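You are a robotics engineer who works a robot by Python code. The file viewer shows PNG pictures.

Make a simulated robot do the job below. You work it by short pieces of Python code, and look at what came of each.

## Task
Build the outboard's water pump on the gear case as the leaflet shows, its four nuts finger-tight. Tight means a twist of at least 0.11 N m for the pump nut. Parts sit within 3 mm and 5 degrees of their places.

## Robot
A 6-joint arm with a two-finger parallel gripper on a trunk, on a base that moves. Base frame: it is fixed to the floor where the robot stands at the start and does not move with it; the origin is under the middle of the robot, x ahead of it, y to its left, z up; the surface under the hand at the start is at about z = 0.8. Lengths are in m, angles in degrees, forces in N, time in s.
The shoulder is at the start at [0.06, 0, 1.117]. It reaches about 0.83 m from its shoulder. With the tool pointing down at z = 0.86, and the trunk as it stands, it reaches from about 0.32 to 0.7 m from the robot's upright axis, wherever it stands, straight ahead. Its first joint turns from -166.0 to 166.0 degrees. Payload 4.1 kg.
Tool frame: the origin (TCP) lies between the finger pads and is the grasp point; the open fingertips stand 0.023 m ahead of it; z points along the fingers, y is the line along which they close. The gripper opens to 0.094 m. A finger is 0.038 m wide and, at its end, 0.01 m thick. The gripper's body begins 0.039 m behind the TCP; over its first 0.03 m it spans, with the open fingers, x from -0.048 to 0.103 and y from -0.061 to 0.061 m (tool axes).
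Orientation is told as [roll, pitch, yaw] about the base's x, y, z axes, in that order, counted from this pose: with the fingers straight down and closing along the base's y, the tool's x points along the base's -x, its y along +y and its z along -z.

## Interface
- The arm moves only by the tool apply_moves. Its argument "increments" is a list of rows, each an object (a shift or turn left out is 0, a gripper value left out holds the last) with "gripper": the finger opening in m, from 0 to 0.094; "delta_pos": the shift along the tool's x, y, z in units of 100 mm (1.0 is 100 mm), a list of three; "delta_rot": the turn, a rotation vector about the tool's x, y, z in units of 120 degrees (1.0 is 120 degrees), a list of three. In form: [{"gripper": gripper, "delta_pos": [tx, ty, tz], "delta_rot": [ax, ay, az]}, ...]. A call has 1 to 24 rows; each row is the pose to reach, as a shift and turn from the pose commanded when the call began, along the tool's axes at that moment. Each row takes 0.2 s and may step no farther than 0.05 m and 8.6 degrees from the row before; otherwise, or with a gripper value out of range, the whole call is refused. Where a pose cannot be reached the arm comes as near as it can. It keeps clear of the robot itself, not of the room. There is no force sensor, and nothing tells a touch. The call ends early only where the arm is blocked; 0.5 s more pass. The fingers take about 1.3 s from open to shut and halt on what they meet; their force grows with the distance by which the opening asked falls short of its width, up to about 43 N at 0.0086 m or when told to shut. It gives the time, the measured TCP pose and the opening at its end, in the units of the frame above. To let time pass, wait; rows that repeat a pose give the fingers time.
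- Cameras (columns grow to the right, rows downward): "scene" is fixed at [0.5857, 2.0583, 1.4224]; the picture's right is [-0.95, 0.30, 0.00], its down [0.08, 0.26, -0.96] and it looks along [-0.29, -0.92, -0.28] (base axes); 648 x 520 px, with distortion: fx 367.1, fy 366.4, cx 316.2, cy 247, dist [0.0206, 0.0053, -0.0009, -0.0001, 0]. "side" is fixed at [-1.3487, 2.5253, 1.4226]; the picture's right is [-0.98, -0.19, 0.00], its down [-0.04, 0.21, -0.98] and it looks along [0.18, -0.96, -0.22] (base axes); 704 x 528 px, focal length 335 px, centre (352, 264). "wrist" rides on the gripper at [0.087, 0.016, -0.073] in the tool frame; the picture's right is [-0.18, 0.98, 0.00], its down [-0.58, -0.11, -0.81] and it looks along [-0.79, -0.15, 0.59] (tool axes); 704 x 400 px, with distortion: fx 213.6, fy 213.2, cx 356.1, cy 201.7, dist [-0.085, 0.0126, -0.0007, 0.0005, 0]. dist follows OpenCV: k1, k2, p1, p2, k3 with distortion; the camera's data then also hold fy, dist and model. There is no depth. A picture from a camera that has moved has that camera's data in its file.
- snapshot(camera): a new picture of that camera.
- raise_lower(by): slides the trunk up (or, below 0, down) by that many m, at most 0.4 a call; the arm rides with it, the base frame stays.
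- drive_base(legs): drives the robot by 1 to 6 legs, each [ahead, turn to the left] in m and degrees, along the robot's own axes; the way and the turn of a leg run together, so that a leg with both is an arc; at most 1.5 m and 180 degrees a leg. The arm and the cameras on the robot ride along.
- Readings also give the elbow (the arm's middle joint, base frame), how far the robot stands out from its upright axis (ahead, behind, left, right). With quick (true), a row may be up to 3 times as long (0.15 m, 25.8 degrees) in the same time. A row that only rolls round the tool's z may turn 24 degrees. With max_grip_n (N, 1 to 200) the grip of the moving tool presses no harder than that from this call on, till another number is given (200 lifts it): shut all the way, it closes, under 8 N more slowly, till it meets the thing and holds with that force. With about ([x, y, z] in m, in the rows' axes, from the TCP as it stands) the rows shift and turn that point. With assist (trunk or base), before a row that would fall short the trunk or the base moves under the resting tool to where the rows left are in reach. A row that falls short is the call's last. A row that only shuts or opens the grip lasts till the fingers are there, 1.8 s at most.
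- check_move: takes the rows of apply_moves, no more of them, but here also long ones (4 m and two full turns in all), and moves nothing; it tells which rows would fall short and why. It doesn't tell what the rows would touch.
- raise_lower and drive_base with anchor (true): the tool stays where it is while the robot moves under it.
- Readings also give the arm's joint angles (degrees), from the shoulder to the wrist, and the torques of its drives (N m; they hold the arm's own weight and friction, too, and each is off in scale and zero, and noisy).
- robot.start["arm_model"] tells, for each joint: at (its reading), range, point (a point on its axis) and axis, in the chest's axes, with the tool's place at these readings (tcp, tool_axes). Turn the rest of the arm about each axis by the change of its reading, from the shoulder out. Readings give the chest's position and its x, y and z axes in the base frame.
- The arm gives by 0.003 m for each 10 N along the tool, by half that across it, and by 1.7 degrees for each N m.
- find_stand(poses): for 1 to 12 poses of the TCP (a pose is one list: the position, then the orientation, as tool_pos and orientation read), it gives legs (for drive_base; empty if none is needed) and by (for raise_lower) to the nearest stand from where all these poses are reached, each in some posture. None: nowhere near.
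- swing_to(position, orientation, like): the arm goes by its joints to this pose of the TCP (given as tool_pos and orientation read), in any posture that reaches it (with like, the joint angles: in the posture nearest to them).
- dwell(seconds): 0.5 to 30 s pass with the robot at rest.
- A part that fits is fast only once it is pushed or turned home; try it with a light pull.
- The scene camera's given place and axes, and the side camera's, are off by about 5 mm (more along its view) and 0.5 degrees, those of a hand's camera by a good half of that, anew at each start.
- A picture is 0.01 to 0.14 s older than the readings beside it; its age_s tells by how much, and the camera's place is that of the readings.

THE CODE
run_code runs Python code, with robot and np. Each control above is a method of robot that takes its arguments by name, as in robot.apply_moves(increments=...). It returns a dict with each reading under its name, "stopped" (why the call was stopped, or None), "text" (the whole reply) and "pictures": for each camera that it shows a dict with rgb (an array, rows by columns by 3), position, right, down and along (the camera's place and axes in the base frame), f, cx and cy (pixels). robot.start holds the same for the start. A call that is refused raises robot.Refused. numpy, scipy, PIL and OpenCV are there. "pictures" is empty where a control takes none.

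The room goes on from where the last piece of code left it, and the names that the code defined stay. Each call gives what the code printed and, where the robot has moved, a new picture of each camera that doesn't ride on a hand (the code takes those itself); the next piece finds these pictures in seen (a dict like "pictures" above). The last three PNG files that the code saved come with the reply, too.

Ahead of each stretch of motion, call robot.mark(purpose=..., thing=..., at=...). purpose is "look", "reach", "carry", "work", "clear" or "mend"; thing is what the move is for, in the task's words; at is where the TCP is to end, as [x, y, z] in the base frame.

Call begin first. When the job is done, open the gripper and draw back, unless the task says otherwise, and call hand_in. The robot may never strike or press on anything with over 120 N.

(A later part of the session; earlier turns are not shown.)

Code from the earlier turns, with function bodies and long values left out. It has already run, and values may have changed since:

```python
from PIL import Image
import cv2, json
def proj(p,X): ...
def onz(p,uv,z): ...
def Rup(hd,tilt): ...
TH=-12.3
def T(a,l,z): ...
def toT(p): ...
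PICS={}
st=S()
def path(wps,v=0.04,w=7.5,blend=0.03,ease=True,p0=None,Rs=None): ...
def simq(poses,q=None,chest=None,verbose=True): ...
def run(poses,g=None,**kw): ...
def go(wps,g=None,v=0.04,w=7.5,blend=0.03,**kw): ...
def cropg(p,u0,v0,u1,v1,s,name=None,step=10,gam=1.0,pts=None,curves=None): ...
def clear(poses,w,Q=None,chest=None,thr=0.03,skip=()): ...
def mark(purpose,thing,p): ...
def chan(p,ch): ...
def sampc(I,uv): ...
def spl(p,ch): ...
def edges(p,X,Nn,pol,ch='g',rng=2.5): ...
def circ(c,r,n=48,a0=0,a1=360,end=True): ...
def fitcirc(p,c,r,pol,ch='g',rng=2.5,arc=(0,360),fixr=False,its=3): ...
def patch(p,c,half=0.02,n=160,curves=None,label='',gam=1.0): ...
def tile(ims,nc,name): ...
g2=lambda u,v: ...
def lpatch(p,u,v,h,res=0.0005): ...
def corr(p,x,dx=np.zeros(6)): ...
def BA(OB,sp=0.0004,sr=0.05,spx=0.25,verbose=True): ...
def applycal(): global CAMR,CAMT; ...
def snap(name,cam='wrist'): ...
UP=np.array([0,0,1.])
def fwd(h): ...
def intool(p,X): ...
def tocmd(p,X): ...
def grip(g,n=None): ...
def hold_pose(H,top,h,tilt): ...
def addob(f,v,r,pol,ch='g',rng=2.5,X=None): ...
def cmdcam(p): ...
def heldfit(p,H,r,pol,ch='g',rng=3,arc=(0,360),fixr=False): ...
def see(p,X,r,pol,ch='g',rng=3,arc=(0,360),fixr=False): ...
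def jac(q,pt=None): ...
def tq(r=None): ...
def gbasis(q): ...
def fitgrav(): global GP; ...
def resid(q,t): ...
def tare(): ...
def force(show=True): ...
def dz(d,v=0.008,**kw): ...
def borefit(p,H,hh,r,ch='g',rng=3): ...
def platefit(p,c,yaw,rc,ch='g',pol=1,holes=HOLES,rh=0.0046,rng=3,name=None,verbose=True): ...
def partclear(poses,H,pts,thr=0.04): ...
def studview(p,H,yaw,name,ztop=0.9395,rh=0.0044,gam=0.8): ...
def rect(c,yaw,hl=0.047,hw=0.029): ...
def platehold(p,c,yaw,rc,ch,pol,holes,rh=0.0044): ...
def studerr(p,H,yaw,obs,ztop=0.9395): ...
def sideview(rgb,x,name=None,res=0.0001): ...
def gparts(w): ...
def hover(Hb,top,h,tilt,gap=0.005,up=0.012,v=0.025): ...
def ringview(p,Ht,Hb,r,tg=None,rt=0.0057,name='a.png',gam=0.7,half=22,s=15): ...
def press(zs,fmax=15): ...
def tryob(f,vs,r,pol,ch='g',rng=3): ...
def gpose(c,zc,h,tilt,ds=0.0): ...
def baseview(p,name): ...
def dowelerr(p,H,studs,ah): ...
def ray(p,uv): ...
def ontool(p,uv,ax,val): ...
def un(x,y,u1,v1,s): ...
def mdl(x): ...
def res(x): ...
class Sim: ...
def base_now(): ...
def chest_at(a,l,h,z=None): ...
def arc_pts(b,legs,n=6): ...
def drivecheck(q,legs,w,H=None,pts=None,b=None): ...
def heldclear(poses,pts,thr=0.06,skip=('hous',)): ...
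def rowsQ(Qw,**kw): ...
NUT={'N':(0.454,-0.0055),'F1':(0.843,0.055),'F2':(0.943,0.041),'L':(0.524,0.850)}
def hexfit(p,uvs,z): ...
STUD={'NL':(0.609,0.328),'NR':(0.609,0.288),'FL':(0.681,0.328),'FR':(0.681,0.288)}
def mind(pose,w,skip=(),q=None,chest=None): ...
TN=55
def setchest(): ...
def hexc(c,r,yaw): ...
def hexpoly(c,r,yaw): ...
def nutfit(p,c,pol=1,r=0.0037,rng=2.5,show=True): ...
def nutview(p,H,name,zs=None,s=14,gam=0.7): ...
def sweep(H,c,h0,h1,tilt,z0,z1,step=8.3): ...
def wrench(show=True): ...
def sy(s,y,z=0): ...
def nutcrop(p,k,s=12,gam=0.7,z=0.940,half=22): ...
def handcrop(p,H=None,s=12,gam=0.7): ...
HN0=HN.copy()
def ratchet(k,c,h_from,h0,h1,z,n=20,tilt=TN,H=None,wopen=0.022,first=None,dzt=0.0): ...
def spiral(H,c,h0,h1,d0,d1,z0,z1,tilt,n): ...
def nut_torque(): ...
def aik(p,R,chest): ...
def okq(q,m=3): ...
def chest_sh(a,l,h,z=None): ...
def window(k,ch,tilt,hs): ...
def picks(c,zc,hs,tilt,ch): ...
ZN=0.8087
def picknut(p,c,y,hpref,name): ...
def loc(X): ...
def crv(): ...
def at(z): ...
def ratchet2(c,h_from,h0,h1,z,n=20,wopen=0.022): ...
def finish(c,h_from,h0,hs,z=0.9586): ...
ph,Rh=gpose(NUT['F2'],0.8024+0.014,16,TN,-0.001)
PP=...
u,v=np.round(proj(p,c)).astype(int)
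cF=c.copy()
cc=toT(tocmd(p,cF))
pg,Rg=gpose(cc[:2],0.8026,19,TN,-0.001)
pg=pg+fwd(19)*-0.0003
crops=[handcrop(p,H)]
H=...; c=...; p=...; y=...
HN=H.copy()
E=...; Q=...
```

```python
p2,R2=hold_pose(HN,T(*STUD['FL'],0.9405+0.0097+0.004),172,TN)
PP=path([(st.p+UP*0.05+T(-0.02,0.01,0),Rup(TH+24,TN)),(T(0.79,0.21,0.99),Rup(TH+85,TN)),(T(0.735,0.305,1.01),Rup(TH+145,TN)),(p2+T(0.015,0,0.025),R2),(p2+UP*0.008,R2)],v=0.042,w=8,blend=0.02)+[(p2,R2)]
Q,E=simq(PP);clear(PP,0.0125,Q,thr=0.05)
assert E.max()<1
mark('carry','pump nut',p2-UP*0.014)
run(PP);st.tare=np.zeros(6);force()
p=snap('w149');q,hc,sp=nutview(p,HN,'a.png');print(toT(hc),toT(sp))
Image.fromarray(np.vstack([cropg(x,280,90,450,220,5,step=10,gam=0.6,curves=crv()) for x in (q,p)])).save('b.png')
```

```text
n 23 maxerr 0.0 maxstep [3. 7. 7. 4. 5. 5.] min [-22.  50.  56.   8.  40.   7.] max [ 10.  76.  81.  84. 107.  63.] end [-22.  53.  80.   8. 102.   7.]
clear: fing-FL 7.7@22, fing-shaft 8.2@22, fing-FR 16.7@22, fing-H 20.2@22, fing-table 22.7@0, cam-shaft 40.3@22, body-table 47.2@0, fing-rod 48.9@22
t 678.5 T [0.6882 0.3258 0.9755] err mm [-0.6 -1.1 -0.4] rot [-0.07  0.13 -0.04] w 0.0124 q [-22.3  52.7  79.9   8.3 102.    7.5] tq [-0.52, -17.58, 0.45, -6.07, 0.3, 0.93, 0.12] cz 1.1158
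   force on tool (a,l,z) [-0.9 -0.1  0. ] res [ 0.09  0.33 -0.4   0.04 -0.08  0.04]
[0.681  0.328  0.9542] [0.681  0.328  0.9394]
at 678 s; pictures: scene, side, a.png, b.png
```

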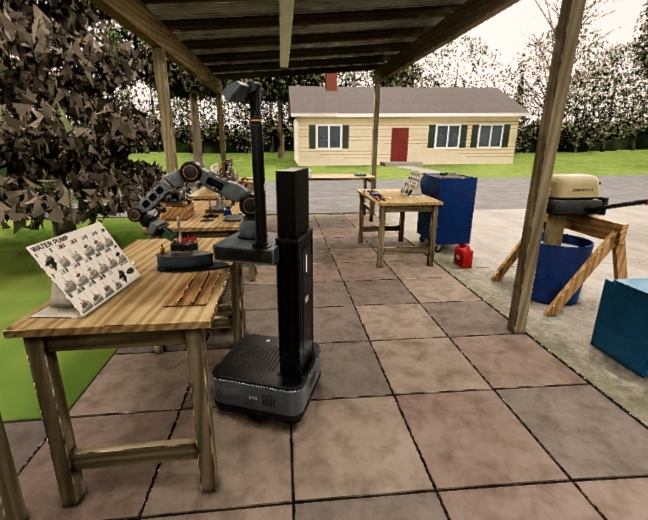

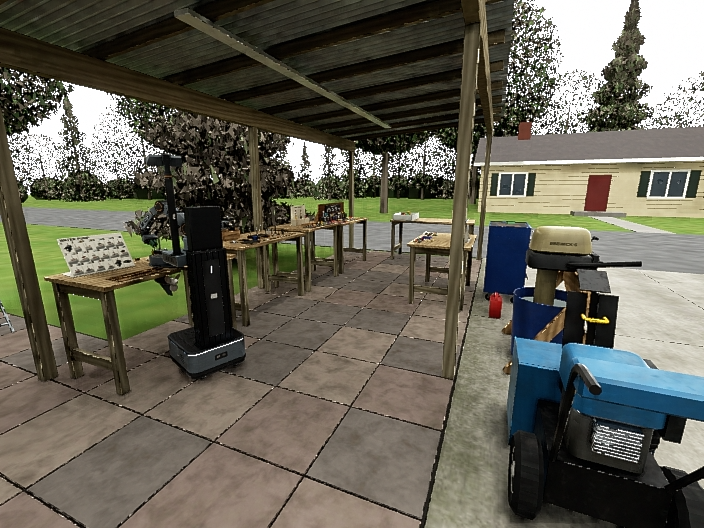

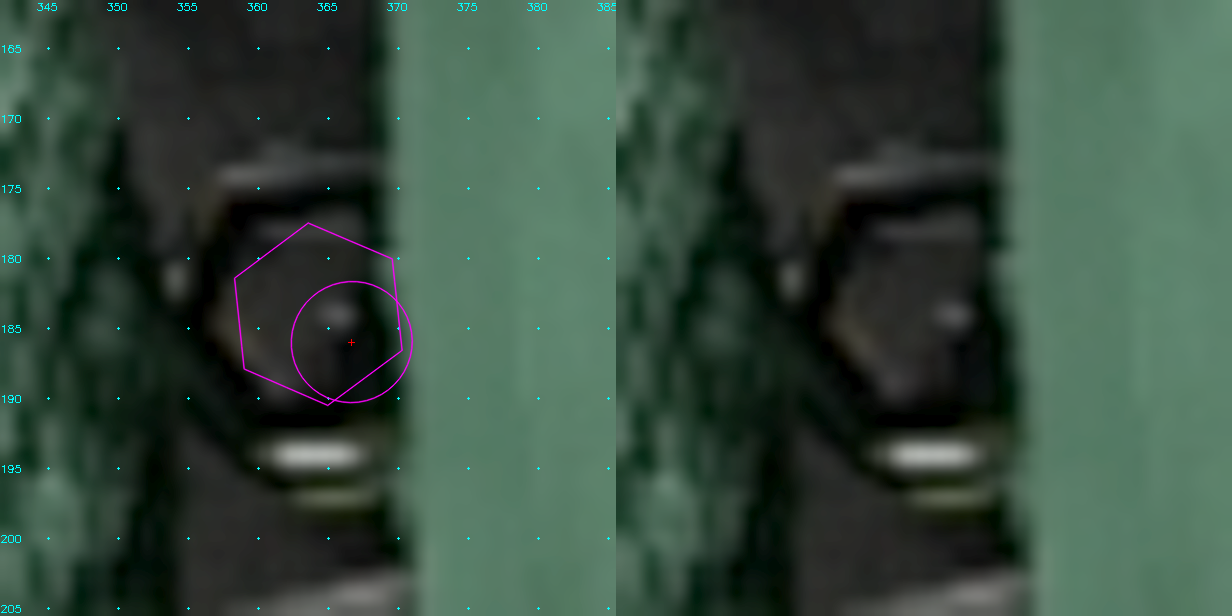

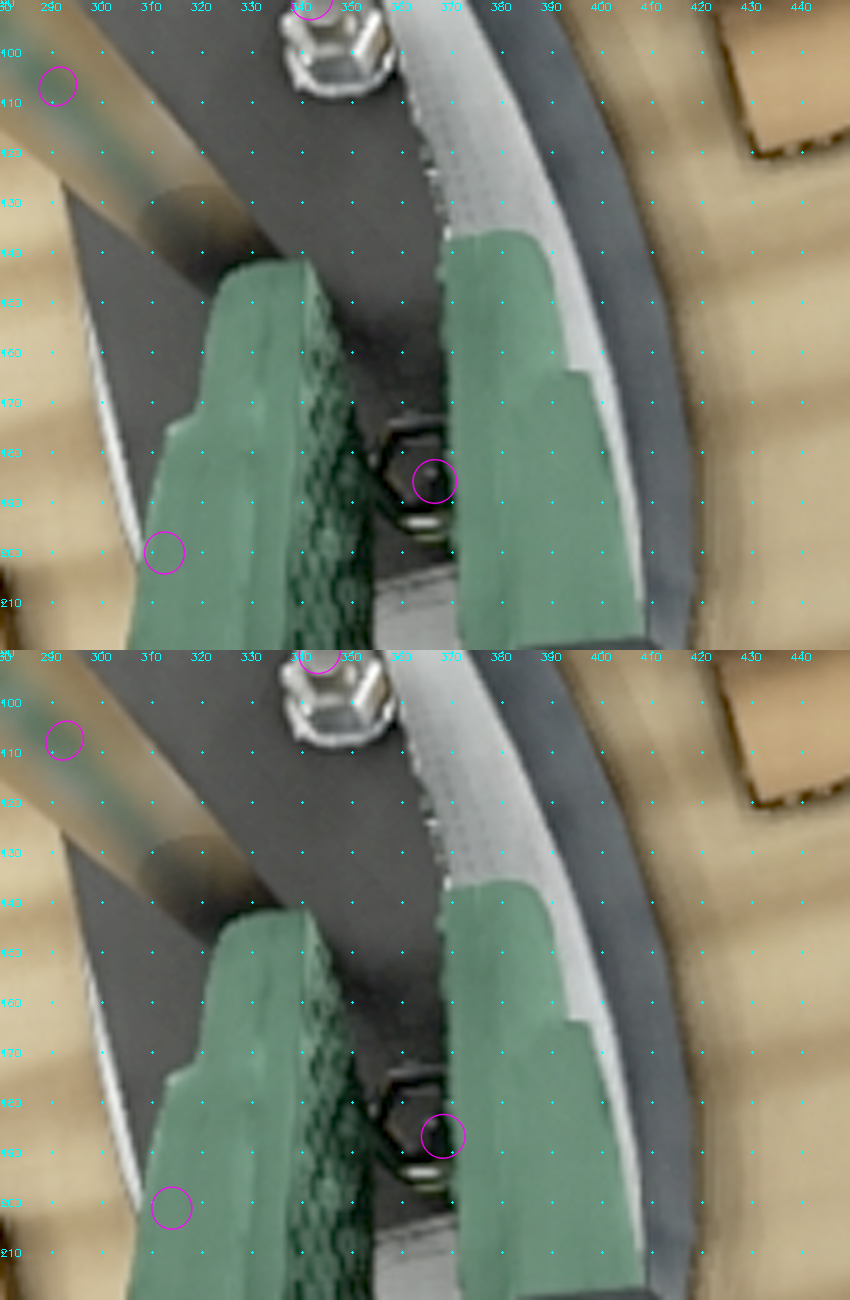

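```python
im=p['rgb'][172:200,352:380].astype(float).mean(2);im=np.clip((im-10)/60,0,1)*255
im=cv2.resize(im.astype(np.uint8),None,fx=20,fy=20,interpolation=cv2.INTER_CUBIC);im=np.dstack([im]*3).copy()
for u in range(355,380,5):
    for v in range(175,200,5): cv2.drawMarker(im,(int((u-352+.5)*20),int((v-172+.5)*20)),(0,255,255),0,5,1)
a=cropg(q,330,78,358,106,20,step=5,gam=1.3,curves=crv())
Image.fromarray(np.hstack([im,a])).save('a.png')
print(proj(q,T(*STUD['NL'],0.9405)),proj(q,T(*STUD['FL'],0.9405)),proj(q,sp))
print(p['rgb'][180:193,360:372].mean(2).round().astype(int))
```

```text
[341.919   89.4656] [366.4454 185.7918] [366.6131 185.9313]
[[10 12 17 18 16 15 16 12 15 45 70 78]
 [16 19 17 18 17 16 15 11 14 45 68 75]
 [16 20 19 19 17 17 14  6  6 32 56 72]
 [20 21 19 19 20 27 23  5  2 27 54 74]
 [22 21 19 21 25 44 48 15  1 15 42 73]
 [21 19 21 22 18 21 22  5  1  4 32 68]
 [26 21 22 21 17 12  4  2  3  2 26 64]
 [29 24 21 17 12 12  3  4  2  3 29 64]
 [21 29 25 19 12 11  4  3  4  3 23 60]
 [10 31 27 17  9  8  3  4  5  2 13 51]
 [ 4 15 14  6  3  2  1  3  5  2 12 51]
 [ 1  0  1  0  0  0  0  2  3  2 14 51]
 [ 1  1  1  0  2  2  8 13 15 15 20 49]]
at 678 s; pictures: a.png
```

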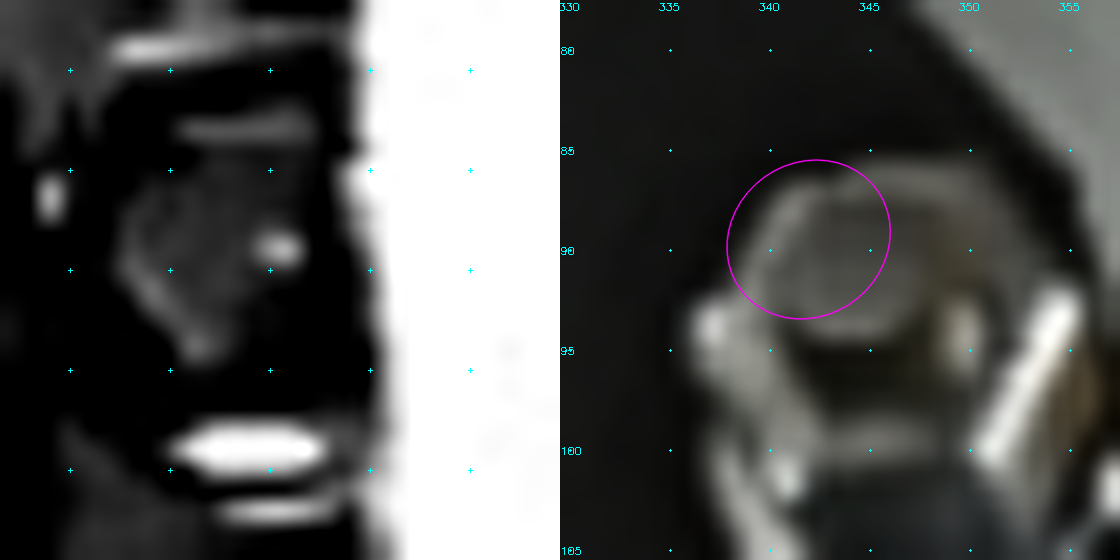

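```python
d=onz(q,np.array([368.7,187.2]),sp[2])-sp;print(toT(d)*1000)
p0=st.p+d*0.9;zt=st.p[2]
def at(z): 
    x=p0.copy();x[2]=z;return (x,st.R)
run([at(zt-0.0025),at(zt-0.004)]);F=force()
p=snap('w150');q,hc,sp=nutview(p,HN,'b.png',gam=0.5)
a=cropg(q,325,72,358,106,18,step=5,gam=1.3,curves=crv());Image.fromarray(a).save('a.png')
print(proj(q,T(*STUD['NL'],0.9405)),proj(q,T(*STUD['FL'],0.9405)),proj(q,sp),toT(hc))
```

```text
[1.2212 1.1847 0.    ]
t 679.2 T [0.6894 0.3279 0.9719] err mm [-0.5 -0.1  0. ] rot [-0.07  0.13 -0.24] w 0.0124 q [-22.4  53.4  79.2   8.4 101.9   7.6] tq [-0.92, -18.52, 0.39, -5.54, 0.35, 1.12, 0.13] cz 1.1158
   force on tool (a,l,z) [ 0.4 -0.6 -0.6] res [-0.31 -0.51  0.13  0.09  0.11  0.05]
[338.8984  85.5902] [363.8989 184.1084] [366.0759 185.4845] [0.6821 0.3291 0.9502]
at 679 s; pictures: scene, side, b.png, a.png
```

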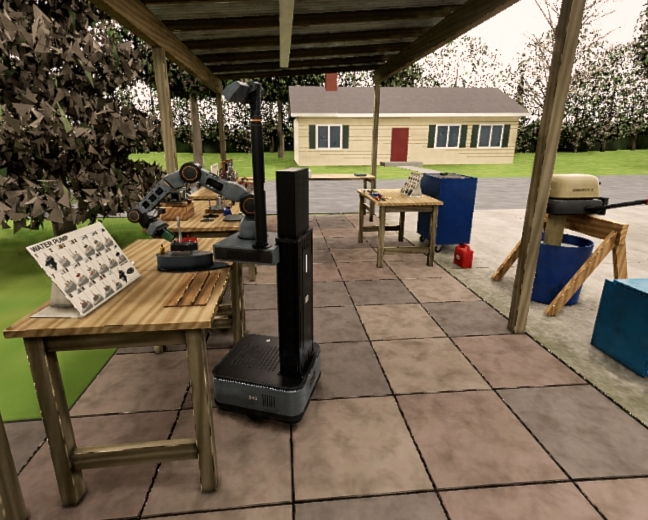

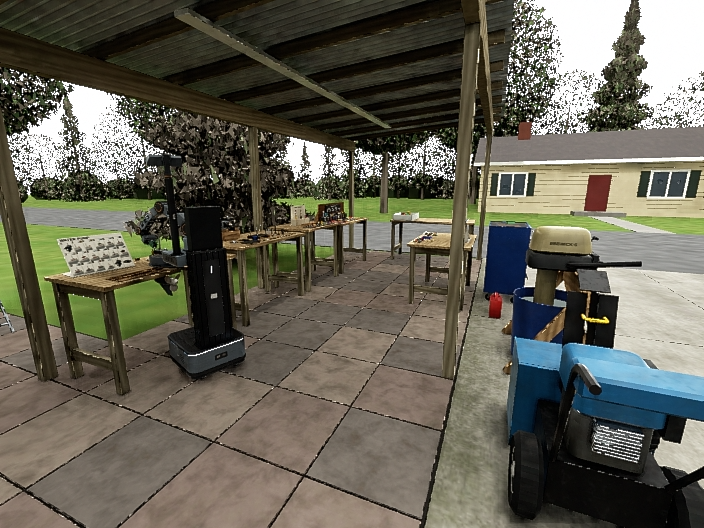

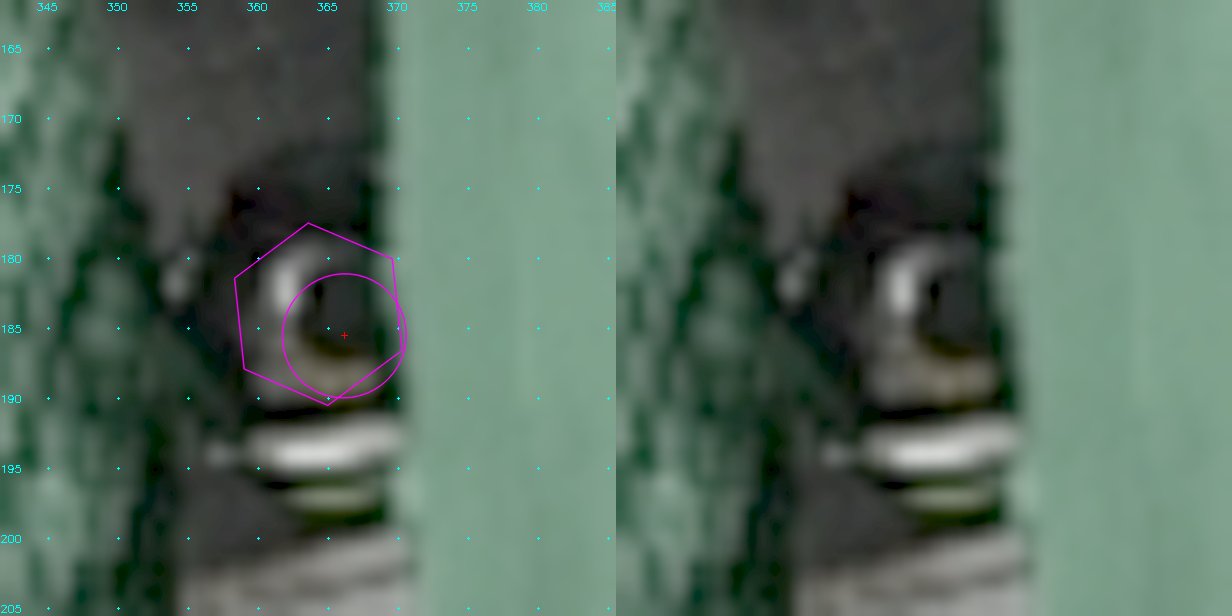

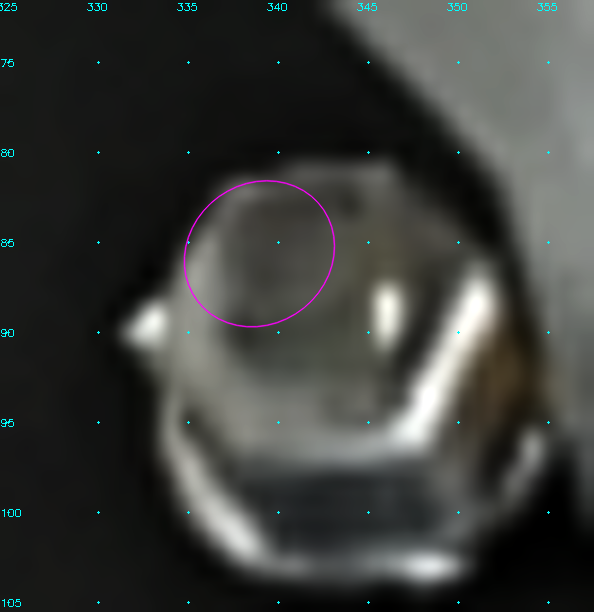

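```python
p0=st.p+T(-0.0005,0,0);zt=st.p[2]
run([at(zt-0.002),at(zt-0.004)]);F=force()
if F[2]<3:
    run([at(zt-0.0065),at(zt-0.009),at(0.9608)]);F=force()
    if F[2]<2: F=press([0.9596],3)
p=snap('w151');q,hc,sp=nutview(p,HN,'a.png');print(toT(hc),toT(st.mp+st.mR@HN))
```

```text
t 680.0 T [0.6877 0.3277 0.9689] err mm [-1.7 -0.3  1. ] rot [-0.02  0.11 -0.12] w 0.0124 q [-22.3  53.8  79.1   8.3 101.7   7.5] tq [-0.7, -16.28, 0.41, -5.45, 0.12, 0.4, 0.13] cz 1.1159
   force on tool (a,l,z) [-0.5  0.2  4. ] res [-0.09  1.76  0.2  -0.13 -0.61  0.05]
[0.6816 0.3291 0.9462] [0.6798 0.3288 0.9473]
at 680 s; pictures: scene, side, a.png
```

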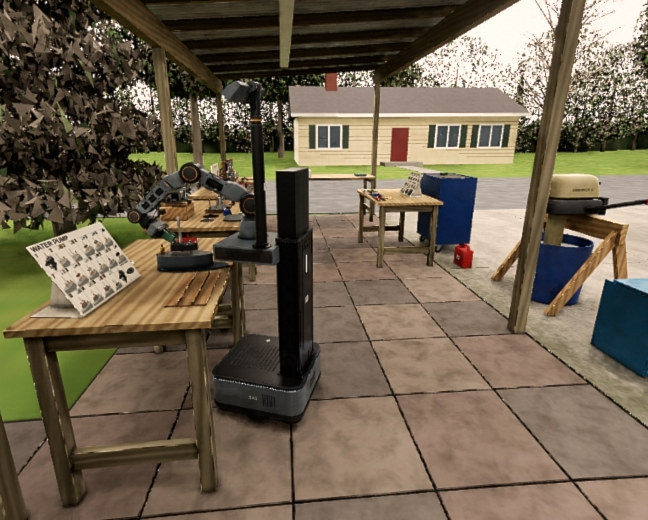

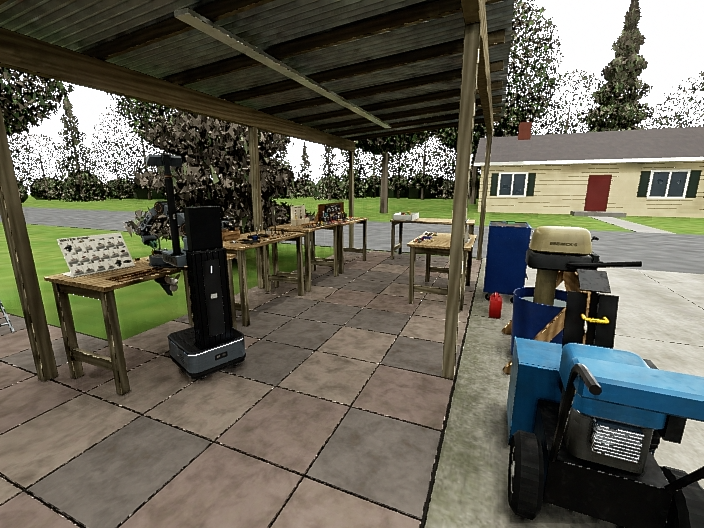

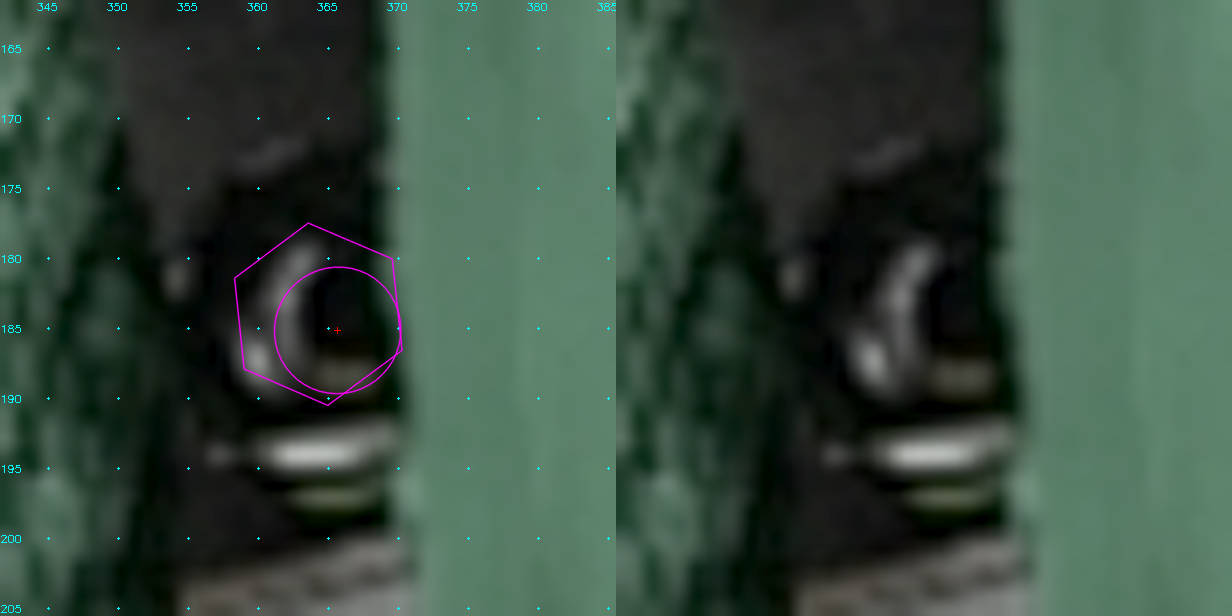

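```python
d=onz(q,np.array([366.9,185.1]),sp[2])-sp;print(toT(d)*1000)
p0=st.p+d
run([at(st.p[2])]);F=force()
p=snap('w152');q,hc,sp=nutview(p,HN,'a.png',gam=0.5);print(toT(hc),toT(st.mp+st.mR@HN))
```

```text
[0.2224 0.8284 0.    ]
t 680.6 T [0.6904 0.3276 0.9675] err mm [ 0.7 -1.2 -0.4] rot [-0.    0.32 -0.14] w 0.0124 q [-22.5  54.   78.9   8.4 101.7   7.6] tq [-1.01, -18.33, 0.51, -5.86, 0.4, 0.69, 0.1] cz 1.1158
   force on tool (a,l,z) [-1.5 -0.9  1. ] res [-0.4  -0.26 -0.21  0.14 -0.32  0.02]
[0.6818 0.3299 0.9462] [0.6825 0.3287 0.9459]
at 681 s; pictures: scene, side, a.png
```

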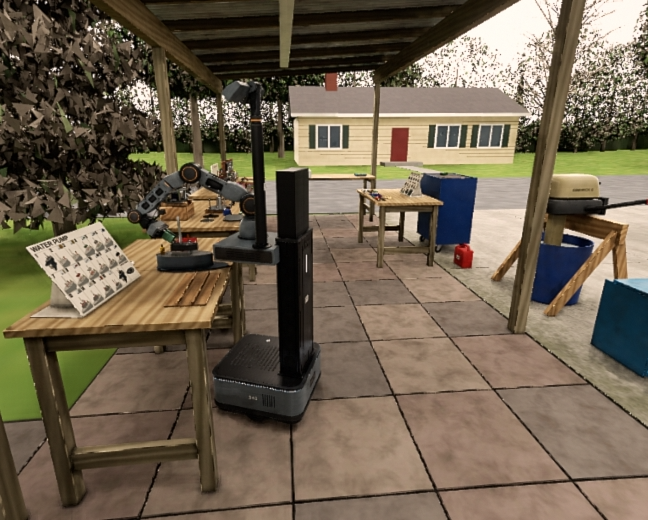

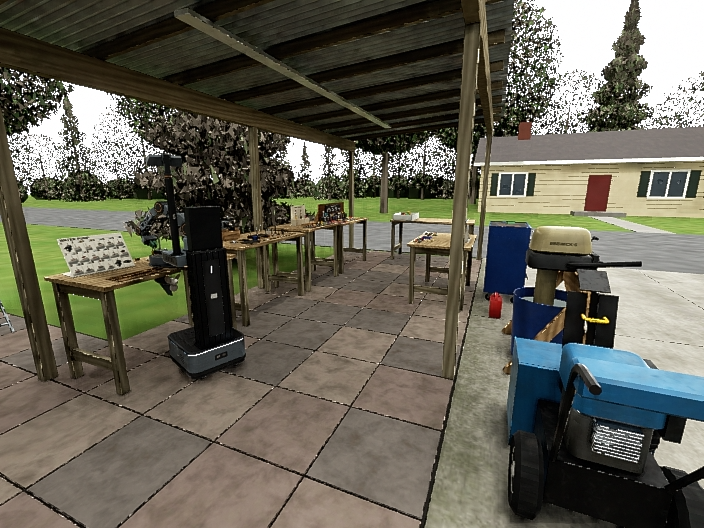

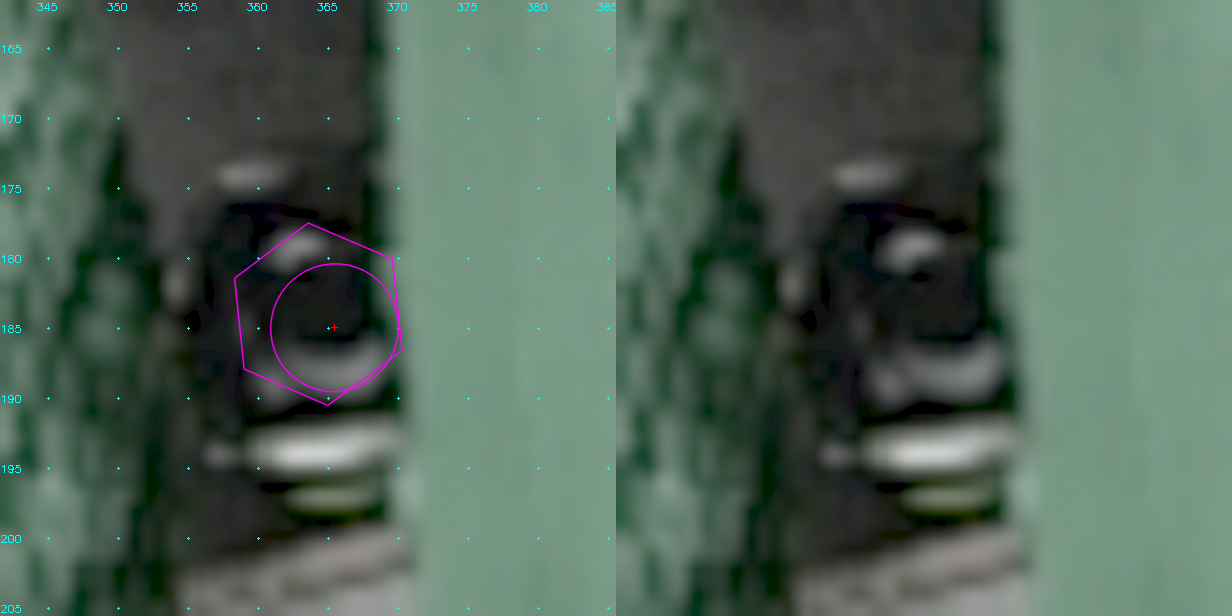

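```python
p0=st.p+T(-0.0004,-0.0002,0);zt=st.p[2]
run([at(zt-0.002),at(zt-0.004)]);F=force()
if F[2]<3:
    run([at(0.9622),at(0.9605)]);F=force()
    if F[2]<2: F=press([0.9594],3)
p=snap('w153');q,hc,sp=nutview(p,HN,'a.png');print(toT(hc),toT(st.mp+st.mR@HN))
```

```text
t 681.3 T [0.6907 0.3273 0.9636] err mm [ 1.5 -1.3 -0.3] rot [-0.07  0.13 -0.14] w 0.0124 q [-22.5  54.3  79.    8.4 101.3   7.6] tq [-0.61, -17.85, 0.39, -5.97, 0.32, 0.87, 0.04] cz 1.1158
   force on tool (a,l,z) [-1.  -0.3  0.3] res [ 0.    0.23 -0.35  0.06 -0.14 -0.04]
t 681.9 T [0.6896 0.327  0.9614] err mm [ 0.4 -1.6  0.9] rot [-0.07  0.13 -0.14] w 0.0125 q [-22.5  54.6  79.    8.4 101.    7.5] tq [-0.93, -16.15, 0.42, -5.86, 0.28, 0.33, 0.1] cz 1.1173
   force on tool (a,l,z) [-1.5 -0.6  3.8] res [-0.32  1.95 -0.27  0.02 -0.68  0.02]
[0.6814 0.3297 0.9388] [0.6817 0.3281 0.9398]
at 682 s; pictures: scene, side, a.png
```

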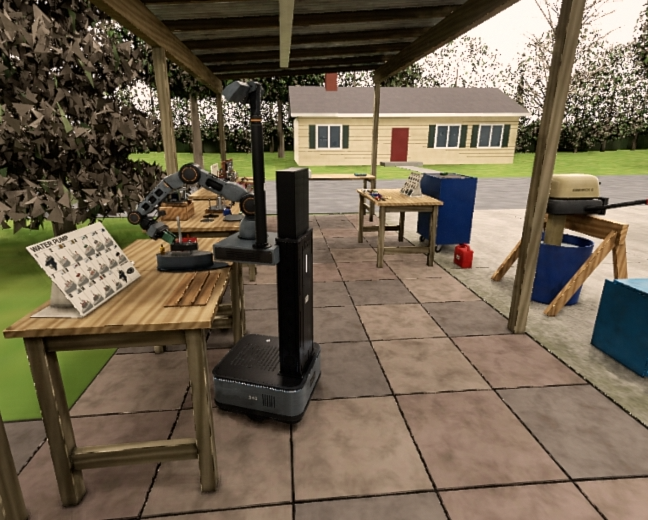

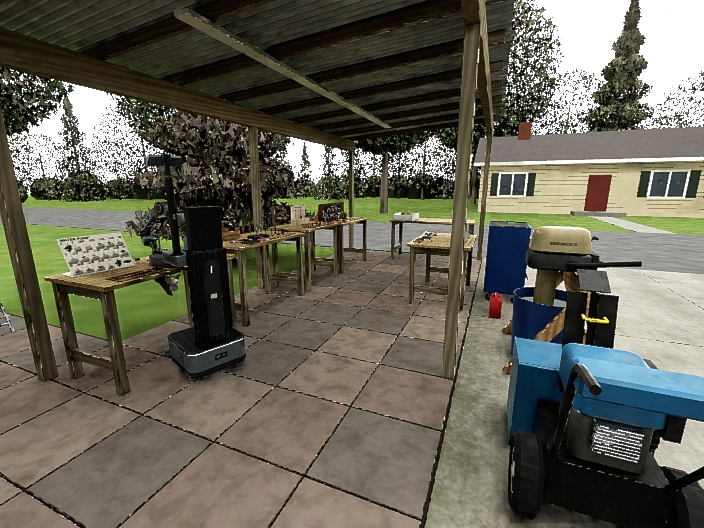

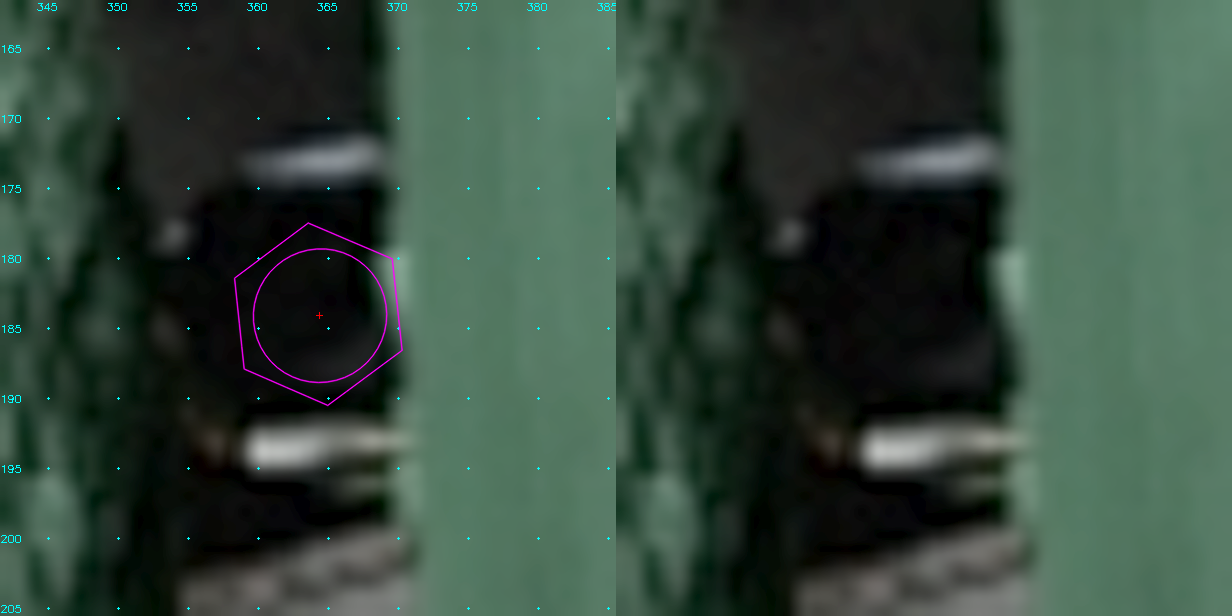

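```python
cN=(0.6809,0.3289)
S=sweep(HN,cN,172,112,TN,0.9603,0.9599)
mark('work','pump nut',S[-1][0])
run(S);force();p=snap('n%d'%len(PICS));crops=[handcrop(p,HN,s=8)];tot=60
HN=HN0.copy()
pa,p=ratchet2(cN,112,292,112,0.9605);tot+=180
crops+=[handcrop(pa,HN,s=8),handcrop(p,HN,s=8)]
Image.fromarray(np.hstack(crops)).save('a.png')
Image.fromarray(pa['rgb']).save('b.png')
```

```text
t 684.0 T [0.6844 0.3222 0.9619] err mm [0.5 0.6 2. ] rot [ 0.35 -0.23  0.19] w 0.0124 q [ -7.6  43.4 102.1  43.5  78.3  28. ] tq [-0.37, -13.04, 0.4, -4.11, -0.12, 0.0, 0.14] cz 1.1172
   force on tool (a,l,z) [0.6 1.2 7.1] res [ 0.24  2.55  0.78 -0.73 -0.9   0.06]
t 691.7 T [0.6778 0.334  0.9608] err mm [-0.6 -1.  -0.1] rot [-0.2  -0.03  0.1 ] w 0.0126 q [-48.6  34.6 120.8 -68.8  61.  -28.2] tq [-1.53, -10.9, 0.46, -3.1, 0.27, 0.4, 0.04] cz 1.1172
   force on tool (a,l,z) [ 2.8 -1.7  3.6] res [-0.92  2.34  1.2   0.56 -0.5  -0.04]
t 696.4 T [0.6828 0.3245 0.9612] err mm [-0.5  1.7  1. ] rot [0.29 0.11 0.48] w 0.0125 q [ -8.   43.4 102.4  43.6  78.3  28.2] tq [1.28, -14.26, 0.46, -4.91, -0.44, 0.06, 0.19] cz 1.118
   F [0.7 5.5 4.1] twist 0.044 w 0.0125
   w 0.0126 -> 0.0125
at 696 s; pictures: scene, side, a.png, b.png
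```

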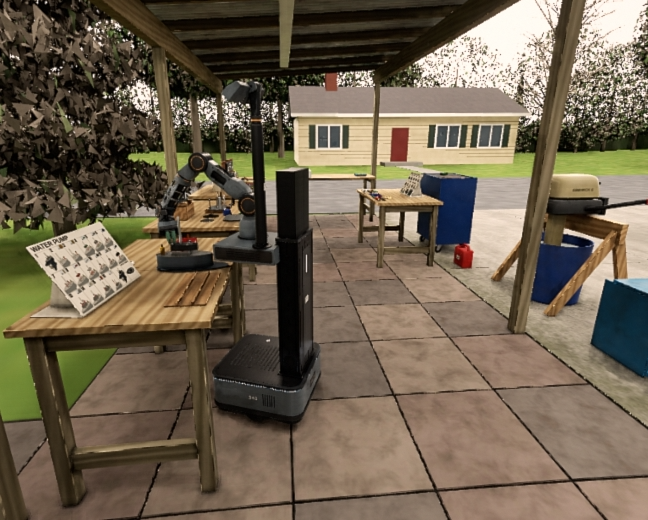

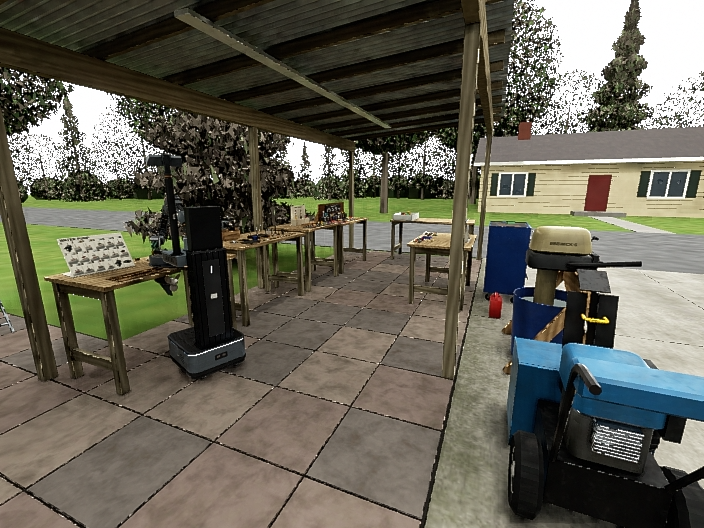

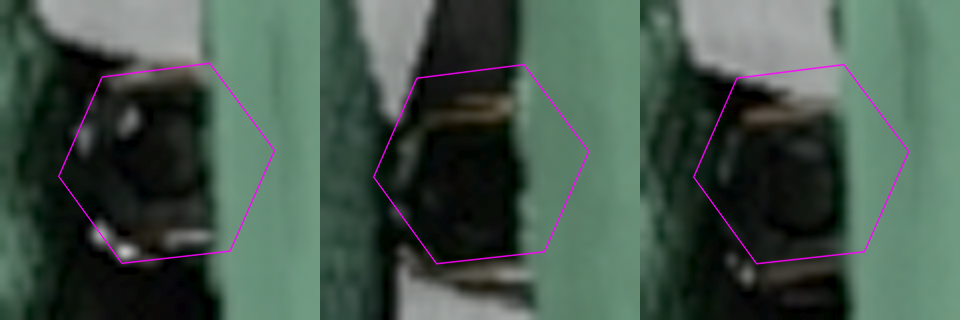

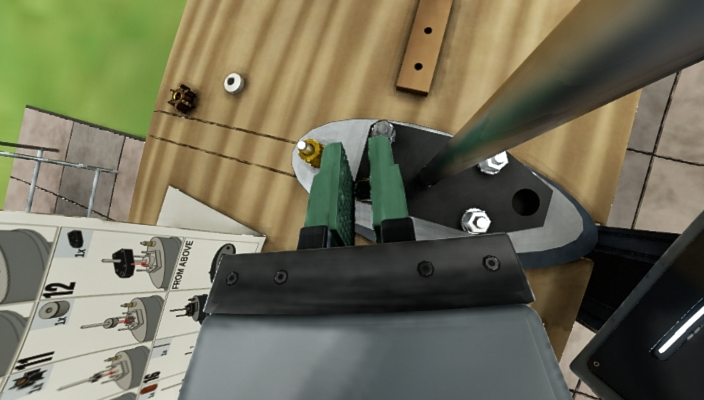

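```python
cN=(0.6811,0.3298);crops=[]
for z in [0.9603,0.9600,0.9597,0.9594,0.9591,0.9589]:
    pa,p=ratchet2(cN,112,292,112,z);tot+=180
    crops.append(np.vstack([handcrop(pa,HN,s=5,gam=0.5),handcrop(p,HN,s=5,gam=0.5)]))
    if st.w>0.0128: print('wide');break
print(tot)
Image.fromarray(np.hstack(crops)).save('a.png')
```

```text
t 702.9 T [0.6787 0.3343 0.9603] err mm [ 0.  -1.7 -0.4] rot [-0.11  0.04  0.12] w 0.0126 q [-48.9  34.7 120.8 -68.7  61.2 -28.1] tq [-0.89, -13.42, 0.41, -4.59, -0.4, 0.65, 0.06] cz 1.1176
   force on tool (a,l,z) [-1.  -0.9  0.8] res [-0.28 -0.18 -0.31 -0.11 -0.25 -0.02]
t 707.7 T [0.6826 0.3225 0.961 ] err mm [-1.  -1.2  1. ] rot [ 0.18  0.15 -0.04] w 0.0126 q [ -7.9  43.4 102.3  43.6  78.1  28.4] tq [0.29, -14.91, 0.37, -5.36, 0.21, -0.21, 0.13] cz 1.1176
   F [-1.9  2.7  4.8] twist 0.06 w 0.0126
   w 0.0126 -> 0.0126
t 714.6 T [0.6785 0.334  0.9605] err mm [-0.1 -1.9  0.1] rot [-0.13  0.15 -0.05] w 0.0127 q [-48.8  34.8 120.7 -68.5  61.1 -28.3] tq [-0.84, -13.07, 0.48, -4.5, -0.38, 0.8, 0.11] cz 1.1176
   force on tool (a,l,z) [-0.6 -0.5  0.2] res [-0.23  0.19 -0.22 -0.09 -0.1   0.03]
t 719.4 T [0.6835 0.3234 0.9594] err mm [-0.1 -0.3 -0.3] rot [-0.02  0.11 -0.04] w 0.0125 q [ -8.   43.4 102.5  43.7  77.7  28.4] tq [-0.06, -16.72, 0.44, -6.57, 1.24, 0.36, 0.08] cz 1.1175
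   F [-4.2  0.7 -0.7] twist 0.124 w 0.0125
   w 0.0127 -> 0.0125
t 725.9 T [0.678  0.3339 0.9611] err mm [-0.6 -2.   1. ] rot [-0.33  0.17 -0.13] w 0.0126 q [-48.8  34.9 120.6 -68.5  61.2 -28.2] tq [-0.75, -13.32, 0.36, -4.6, -0.55, 0.63, 0.13] cz 1.1176
   force on tool (a,l,z) [-2.  -0.4  1. ] res [-0.14 -0.04 -0.32 -0.26 -0.27  0.05]
t 730.9 T [0.6837 0.3217 0.9605] err mm [ 0.1 -2.   1.1] rot [ 0.26  0.27 -0.37] w 0.0126 q [ -7.8  43.5 102.5  43.9  77.7  28.5] tq [0.3, -16.83, 0.35, -6.54, 1.08, 0.27, -0.03] cz 1.1176
   F [-4.7  1.6 -0.5] twist -0.029 w 0.0126
   w 0.0126 -> 0.0126
t 737.8 T [0.6786 0.3329 0.9597] err mm [-0.1 -3.  -0.1] rot [-0.16  0.32  0.11] w 0.0127 q [-48.8  35.1 120.5 -68.5  61.2 -28.4] tq [-1.71, -12.75, 0.38, -5.2, -0.37, 0.52, 0.11] cz 1.1176
   force on tool (a,l,z) [-0.6 -2.8  0.5] res [-1.1   0.56 -0.93 -0.08 -0.38  0.03]
t 742.6 T [0.6824 0.3227 0.9589] err mm [-1.1 -1.  -0.2] rot [ 0.26  0.27 -0.17] w 0.0125 q [ -7.8  43.5 102.6  43.9  77.7  28.3] tq [0.4, -16.02, 0.5, -5.49, 0.66, 0.4, 0.06] cz 1.1176
   F [-2.1  2.   0.5] twist 0.04 w 0.0125
   w 0.0127 -> 0.0125
t 749.2 T [0.678  0.3353 0.9593] err mm [-0.6 -0.6 -0.2] rot [-0.05  0.28 -0.11] w 0.0126 q [-48.8  35.  120.5 -68.4  61.1 -28.4] tq [-0.37, -13.52, 0.47, -5.64, -0.64, 0.66, 0.04] cz 1.1176
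   force on tool (a,l,z) [-3.1 -0.1  0.7] res [ 0.24 -0.22 -1.36 -0.35 -0.24 -0.04]
t 754.1 T [0.6833 0.3233 0.9584] err mm [-0.3 -0.4 -0.4] rot [ 0.1   0.02 -0.  ] w 0.0125 q [ -7.9  43.6 102.4  43.7  77.7  28.1] tq [-0.23, -15.82, 0.43, -5.84, 1.22, 0.29, 0.11] cz 1.1175
   F [-3.5 -0.3  0.8] twist 0.198 w 0.0125
   w 0.0126 -> 0.0125
t 761.4 T [0.6776 0.3333 0.959 ] err mm [-1.  -2.6 -0.3] rot [-0.14  0.21  0.07] w 0.0126 q [-48.8  35.  120.6 -68.7  61.1 -28.2] tq [-0.83, -13.16, 0.46, -4.32, -0.3, 0.78, 0.05] cz 1.1176
   force on tool (a,l,z) [-0.2 -0.5  0.4] res [-0.22  0.14 -0.05 -0.01 -0.12 -0.03]
t 766.2 T [0.6826 0.3216 0.9582] err mm [-1.  -2.1 -0.4] rot [0.14 0.37 0.19] w 0.0125 q [ -8.   43.7 102.3  43.6  77.9  28.5] tq [-0.15, -16.71, 0.42, -6.6, 1.25, 0.35, 0.12] cz 1.1175
   F [-4.1  0.5 -0.6] twist 0.172 w 0.0125
   w 0.0126 -> 0.0125
1320
at 766 s; pictures: scene, side, a.png
```

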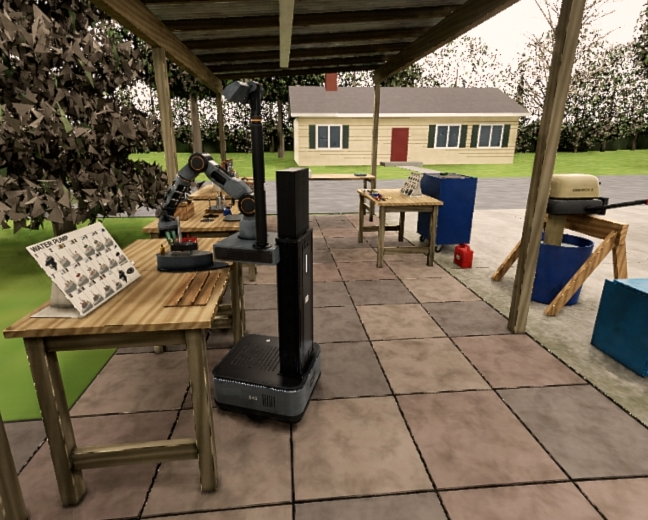

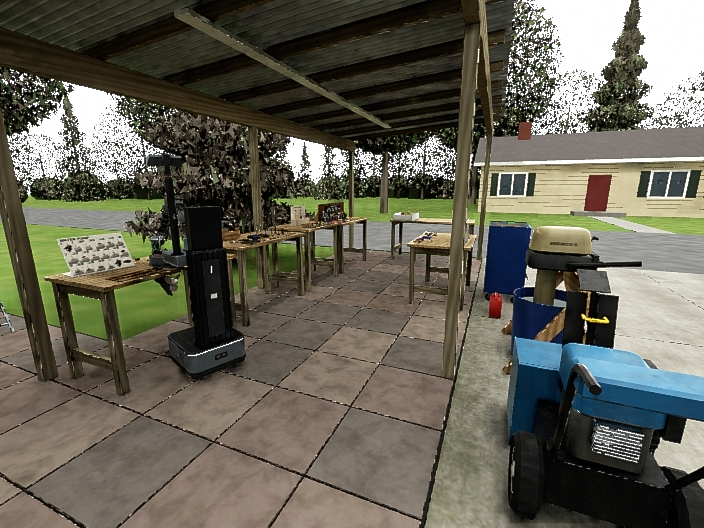

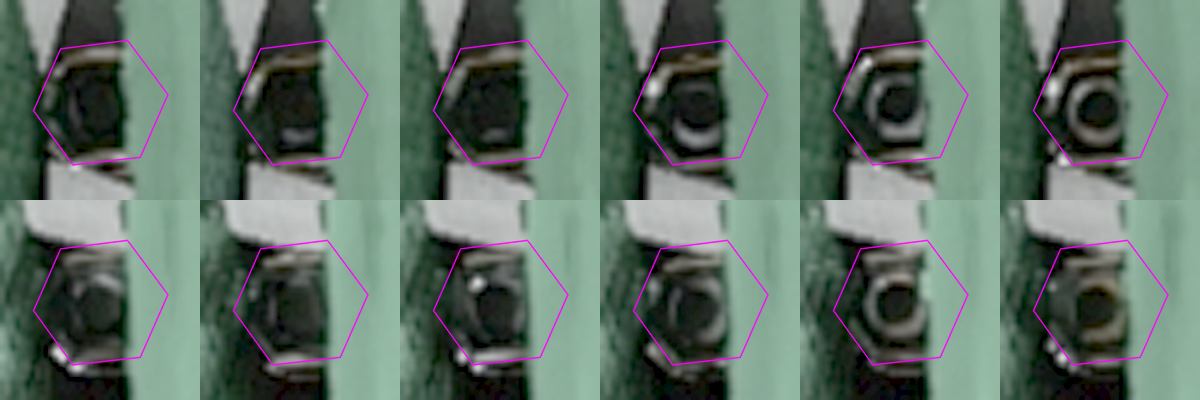

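```python
z=0.9586;c=(0.6808,0.3298)
back=sweep(HN,c,112,292,TN,z+0.0003,z+0.0003,step=8.58)
run([(st.p,st.R)]+back+[back[-1]],g=[0.022]*(1+len(back))+[0.0],max_grip_n=26)
nut_torque();w0=st.w;crops=[handcrop(snap('n%d'%len(PICS)),HN,s=5,gam=0.5)];h=292;ws=[]
for h1 in [146,138,130,122,115,108]:
    S=sweep(HN,c,h,h1,TN,z,z,step=8.58)
    run(S if abs(h-h1)>8.5 else S[-1:]);h=h1
    tw=nut_torque();ws.append(st.w);crops.append(handcrop(snap('n%d'%len(PICS)),HN,s=5,gam=0.5))
    if st.w>=max(0.0128,min(ws+[w0])+0.00045): break
hE=h;print(hE,w0,ws)
Image.fromarray(np.hstack(crops)).save('a.png')
```

```text
t 772.9 T [0.6783 0.3348 0.9579] err mm [ 0.  -1.1 -1. ] rot [0.18 0.15 0.14] w 0.0123 q [-48.8  34.9 120.6 -68.4  60.9 -28.3] tq [-0.83, -12.95, 0.44, -4.48, -0.37, 0.84, 0.06] cz 1.1176
   F [-0.3 -0.3  0. ] twist -0.043 w 0.0123
t 777.1 T [0.6861 0.325  0.9587] err mm [-0.2 -1.1  0.1] rot [0.07 0.07 0.1 ] w 0.0123 q [-15.6  51.3  86.3  23.5  93.4  19.1] tq [-0.8, -17.96, 0.37, -5.96, 1.06, 0.44, 0.16] cz 1.1176
   F [-2.7 -1.5  0.7] twist 0.244 w 0.0123
t 777.6 T [0.6863 0.3238 0.9575] err mm [ 0.6 -1.6 -1.1] rot [-0.02  0.2   0.35] w 0.0123 q [-13.7  49.9  89.4  27.9  90.5  22.1] tq [-1.06, -18.95, 0.4, -6.73, 1.44, 0.73, 0.16] cz 1.1175
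   F [-3.7 -1.9 -2.3] twist 0.248 w 0.0123
t 778.1 T [0.6851 0.3246 0.9578] err mm [ 0.  -0.2 -0.8] rot [-0.02  0.25  0.13] w 0.0124 q [-11.8  48.   93.1  32.5  86.8  24.6] tq [-0.8, -18.26, 0.39, -5.92, 1.21, 1.13, 0.21] cz 1.1176
   F [-1.2 -1.  -3. ] twist 0.266 w 0.0124
t 778.6 T [0.6847 0.3228 0.9592] err mm [ 0.4 -1.5  0.6] rot [-0.04  0.41  0.17] w 0.0124 q [-10.   46.2  96.9  37.2  83.   26.8] tq [-0.82, -18.48, 0.39, -6.63, 1.66, 0.89, 0.18] cz 1.1176
   F [-3.5 -1.5 -3.6] twist 0.292 w 0.0124
t 779.1 T [0.6839 0.3221 0.9576] err mm [ 0.3 -1.7 -1. ] rot [-0.16  0.26  0.01] w 0.0124 q [ -8.5  44.3 100.8  41.6  79.2  27.9] tq [-0.6, -16.0, 0.5, -6.44, 1.08, 0.56, 0.2] cz 1.1176
   F [-2.5 -0.1 -0.4] twist 0.216 w 0.0124
t 779.7 T [0.683  0.3224 0.9579] err mm [ 0.2 -1.1 -0.7] rot [-0.02  0.23  0.43] w 0.0124 q [ -7.2  42.6 104.4  46.   75.8  28.8] tq [0.3, -15.82, 0.37, -5.18, 0.79, 0.5, 0.22] cz 1.1176
   F [-1.1  1.6  0.2] twist 0.272 w 0.0124
108 0.0123 [0.0123, 0.0123, 0.0124, 0.0124, 0.0124, 0.0124]
at 780 s; pictures: scene, side, a.png
```

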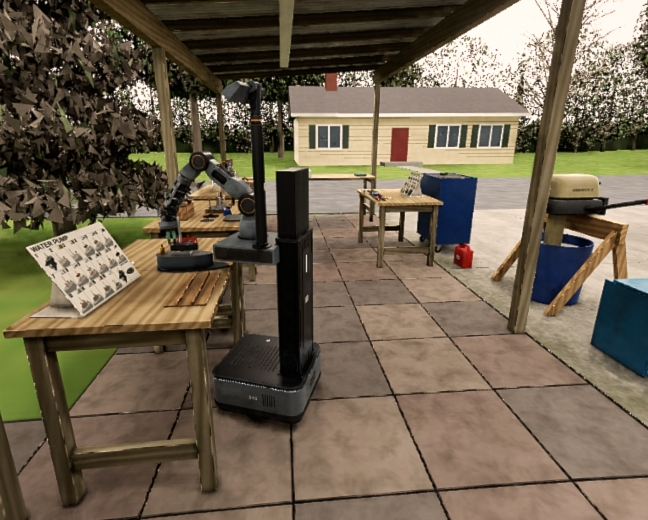

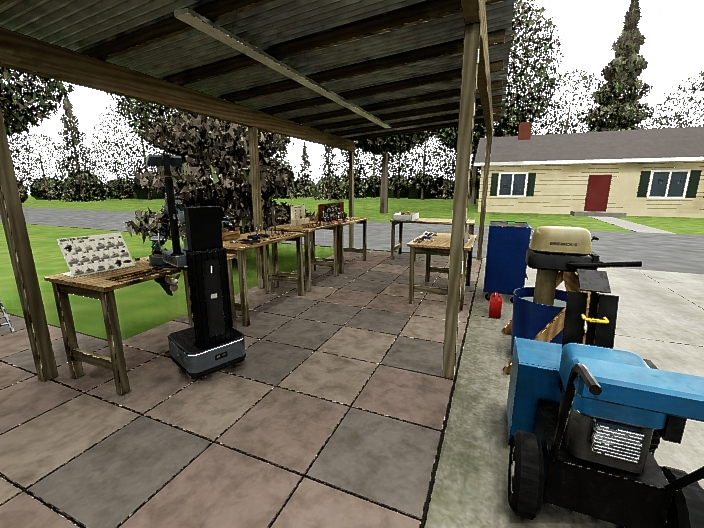

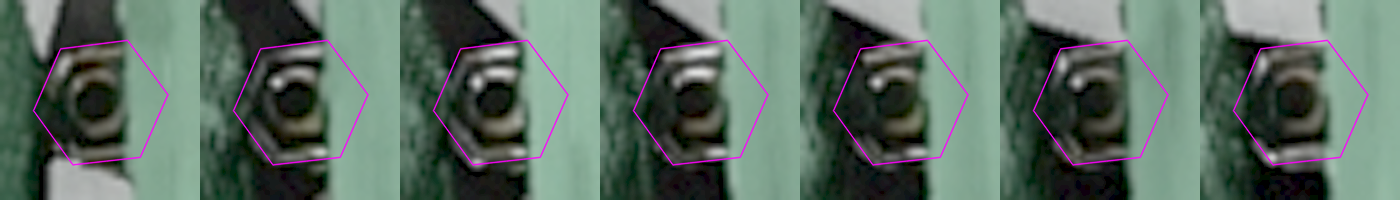

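```python
ks=list(PICS.keys())[-7:]
Image.fromarray(np.vstack([np.hstack([handcrop(PICS[k],HN,s=9,gam=0.5) for k in ks[:4]]),np.hstack([handcrop(PICS[k],HN,s=9,gam=0.5) for k in ks[3:]])])).save('a.png')
for h1 in (101,95,90):
    S=sweep(HN,c,108,h1,TN,z,z);Q,E=simq(S,verbose=False);print(h1,E.max());clear(S[-1:],0.013,Q[-1:],skip=('FL',))
```

```text
101 1.4322404215466514e-06
clear: fing-H 2.9@0, body-shaft 5.4@0, fing-FR 11.3@0, fing-shaft 11.9@0, body-FR 23.0@0
95 2.3793706426920683e-06
clear: body-shaft 1.5@0, fing-H 2.9@0, fing-shaft 9.8@0, fing-FR 11.9@0, body-FR 23.0@0, cam-shaft 28.8@0, body-NR 29.2@0
90 2.314659726394161e-06
clear: body-shaft -1.9@0, fing-H 2.9@0, fing-shaft 8.0@0, fing-FR 12.6@0, body-FR 23.0@0, body-NR 25.8@0, cam-shaft 26.8@0
at 780 s; pictures: a.png
```

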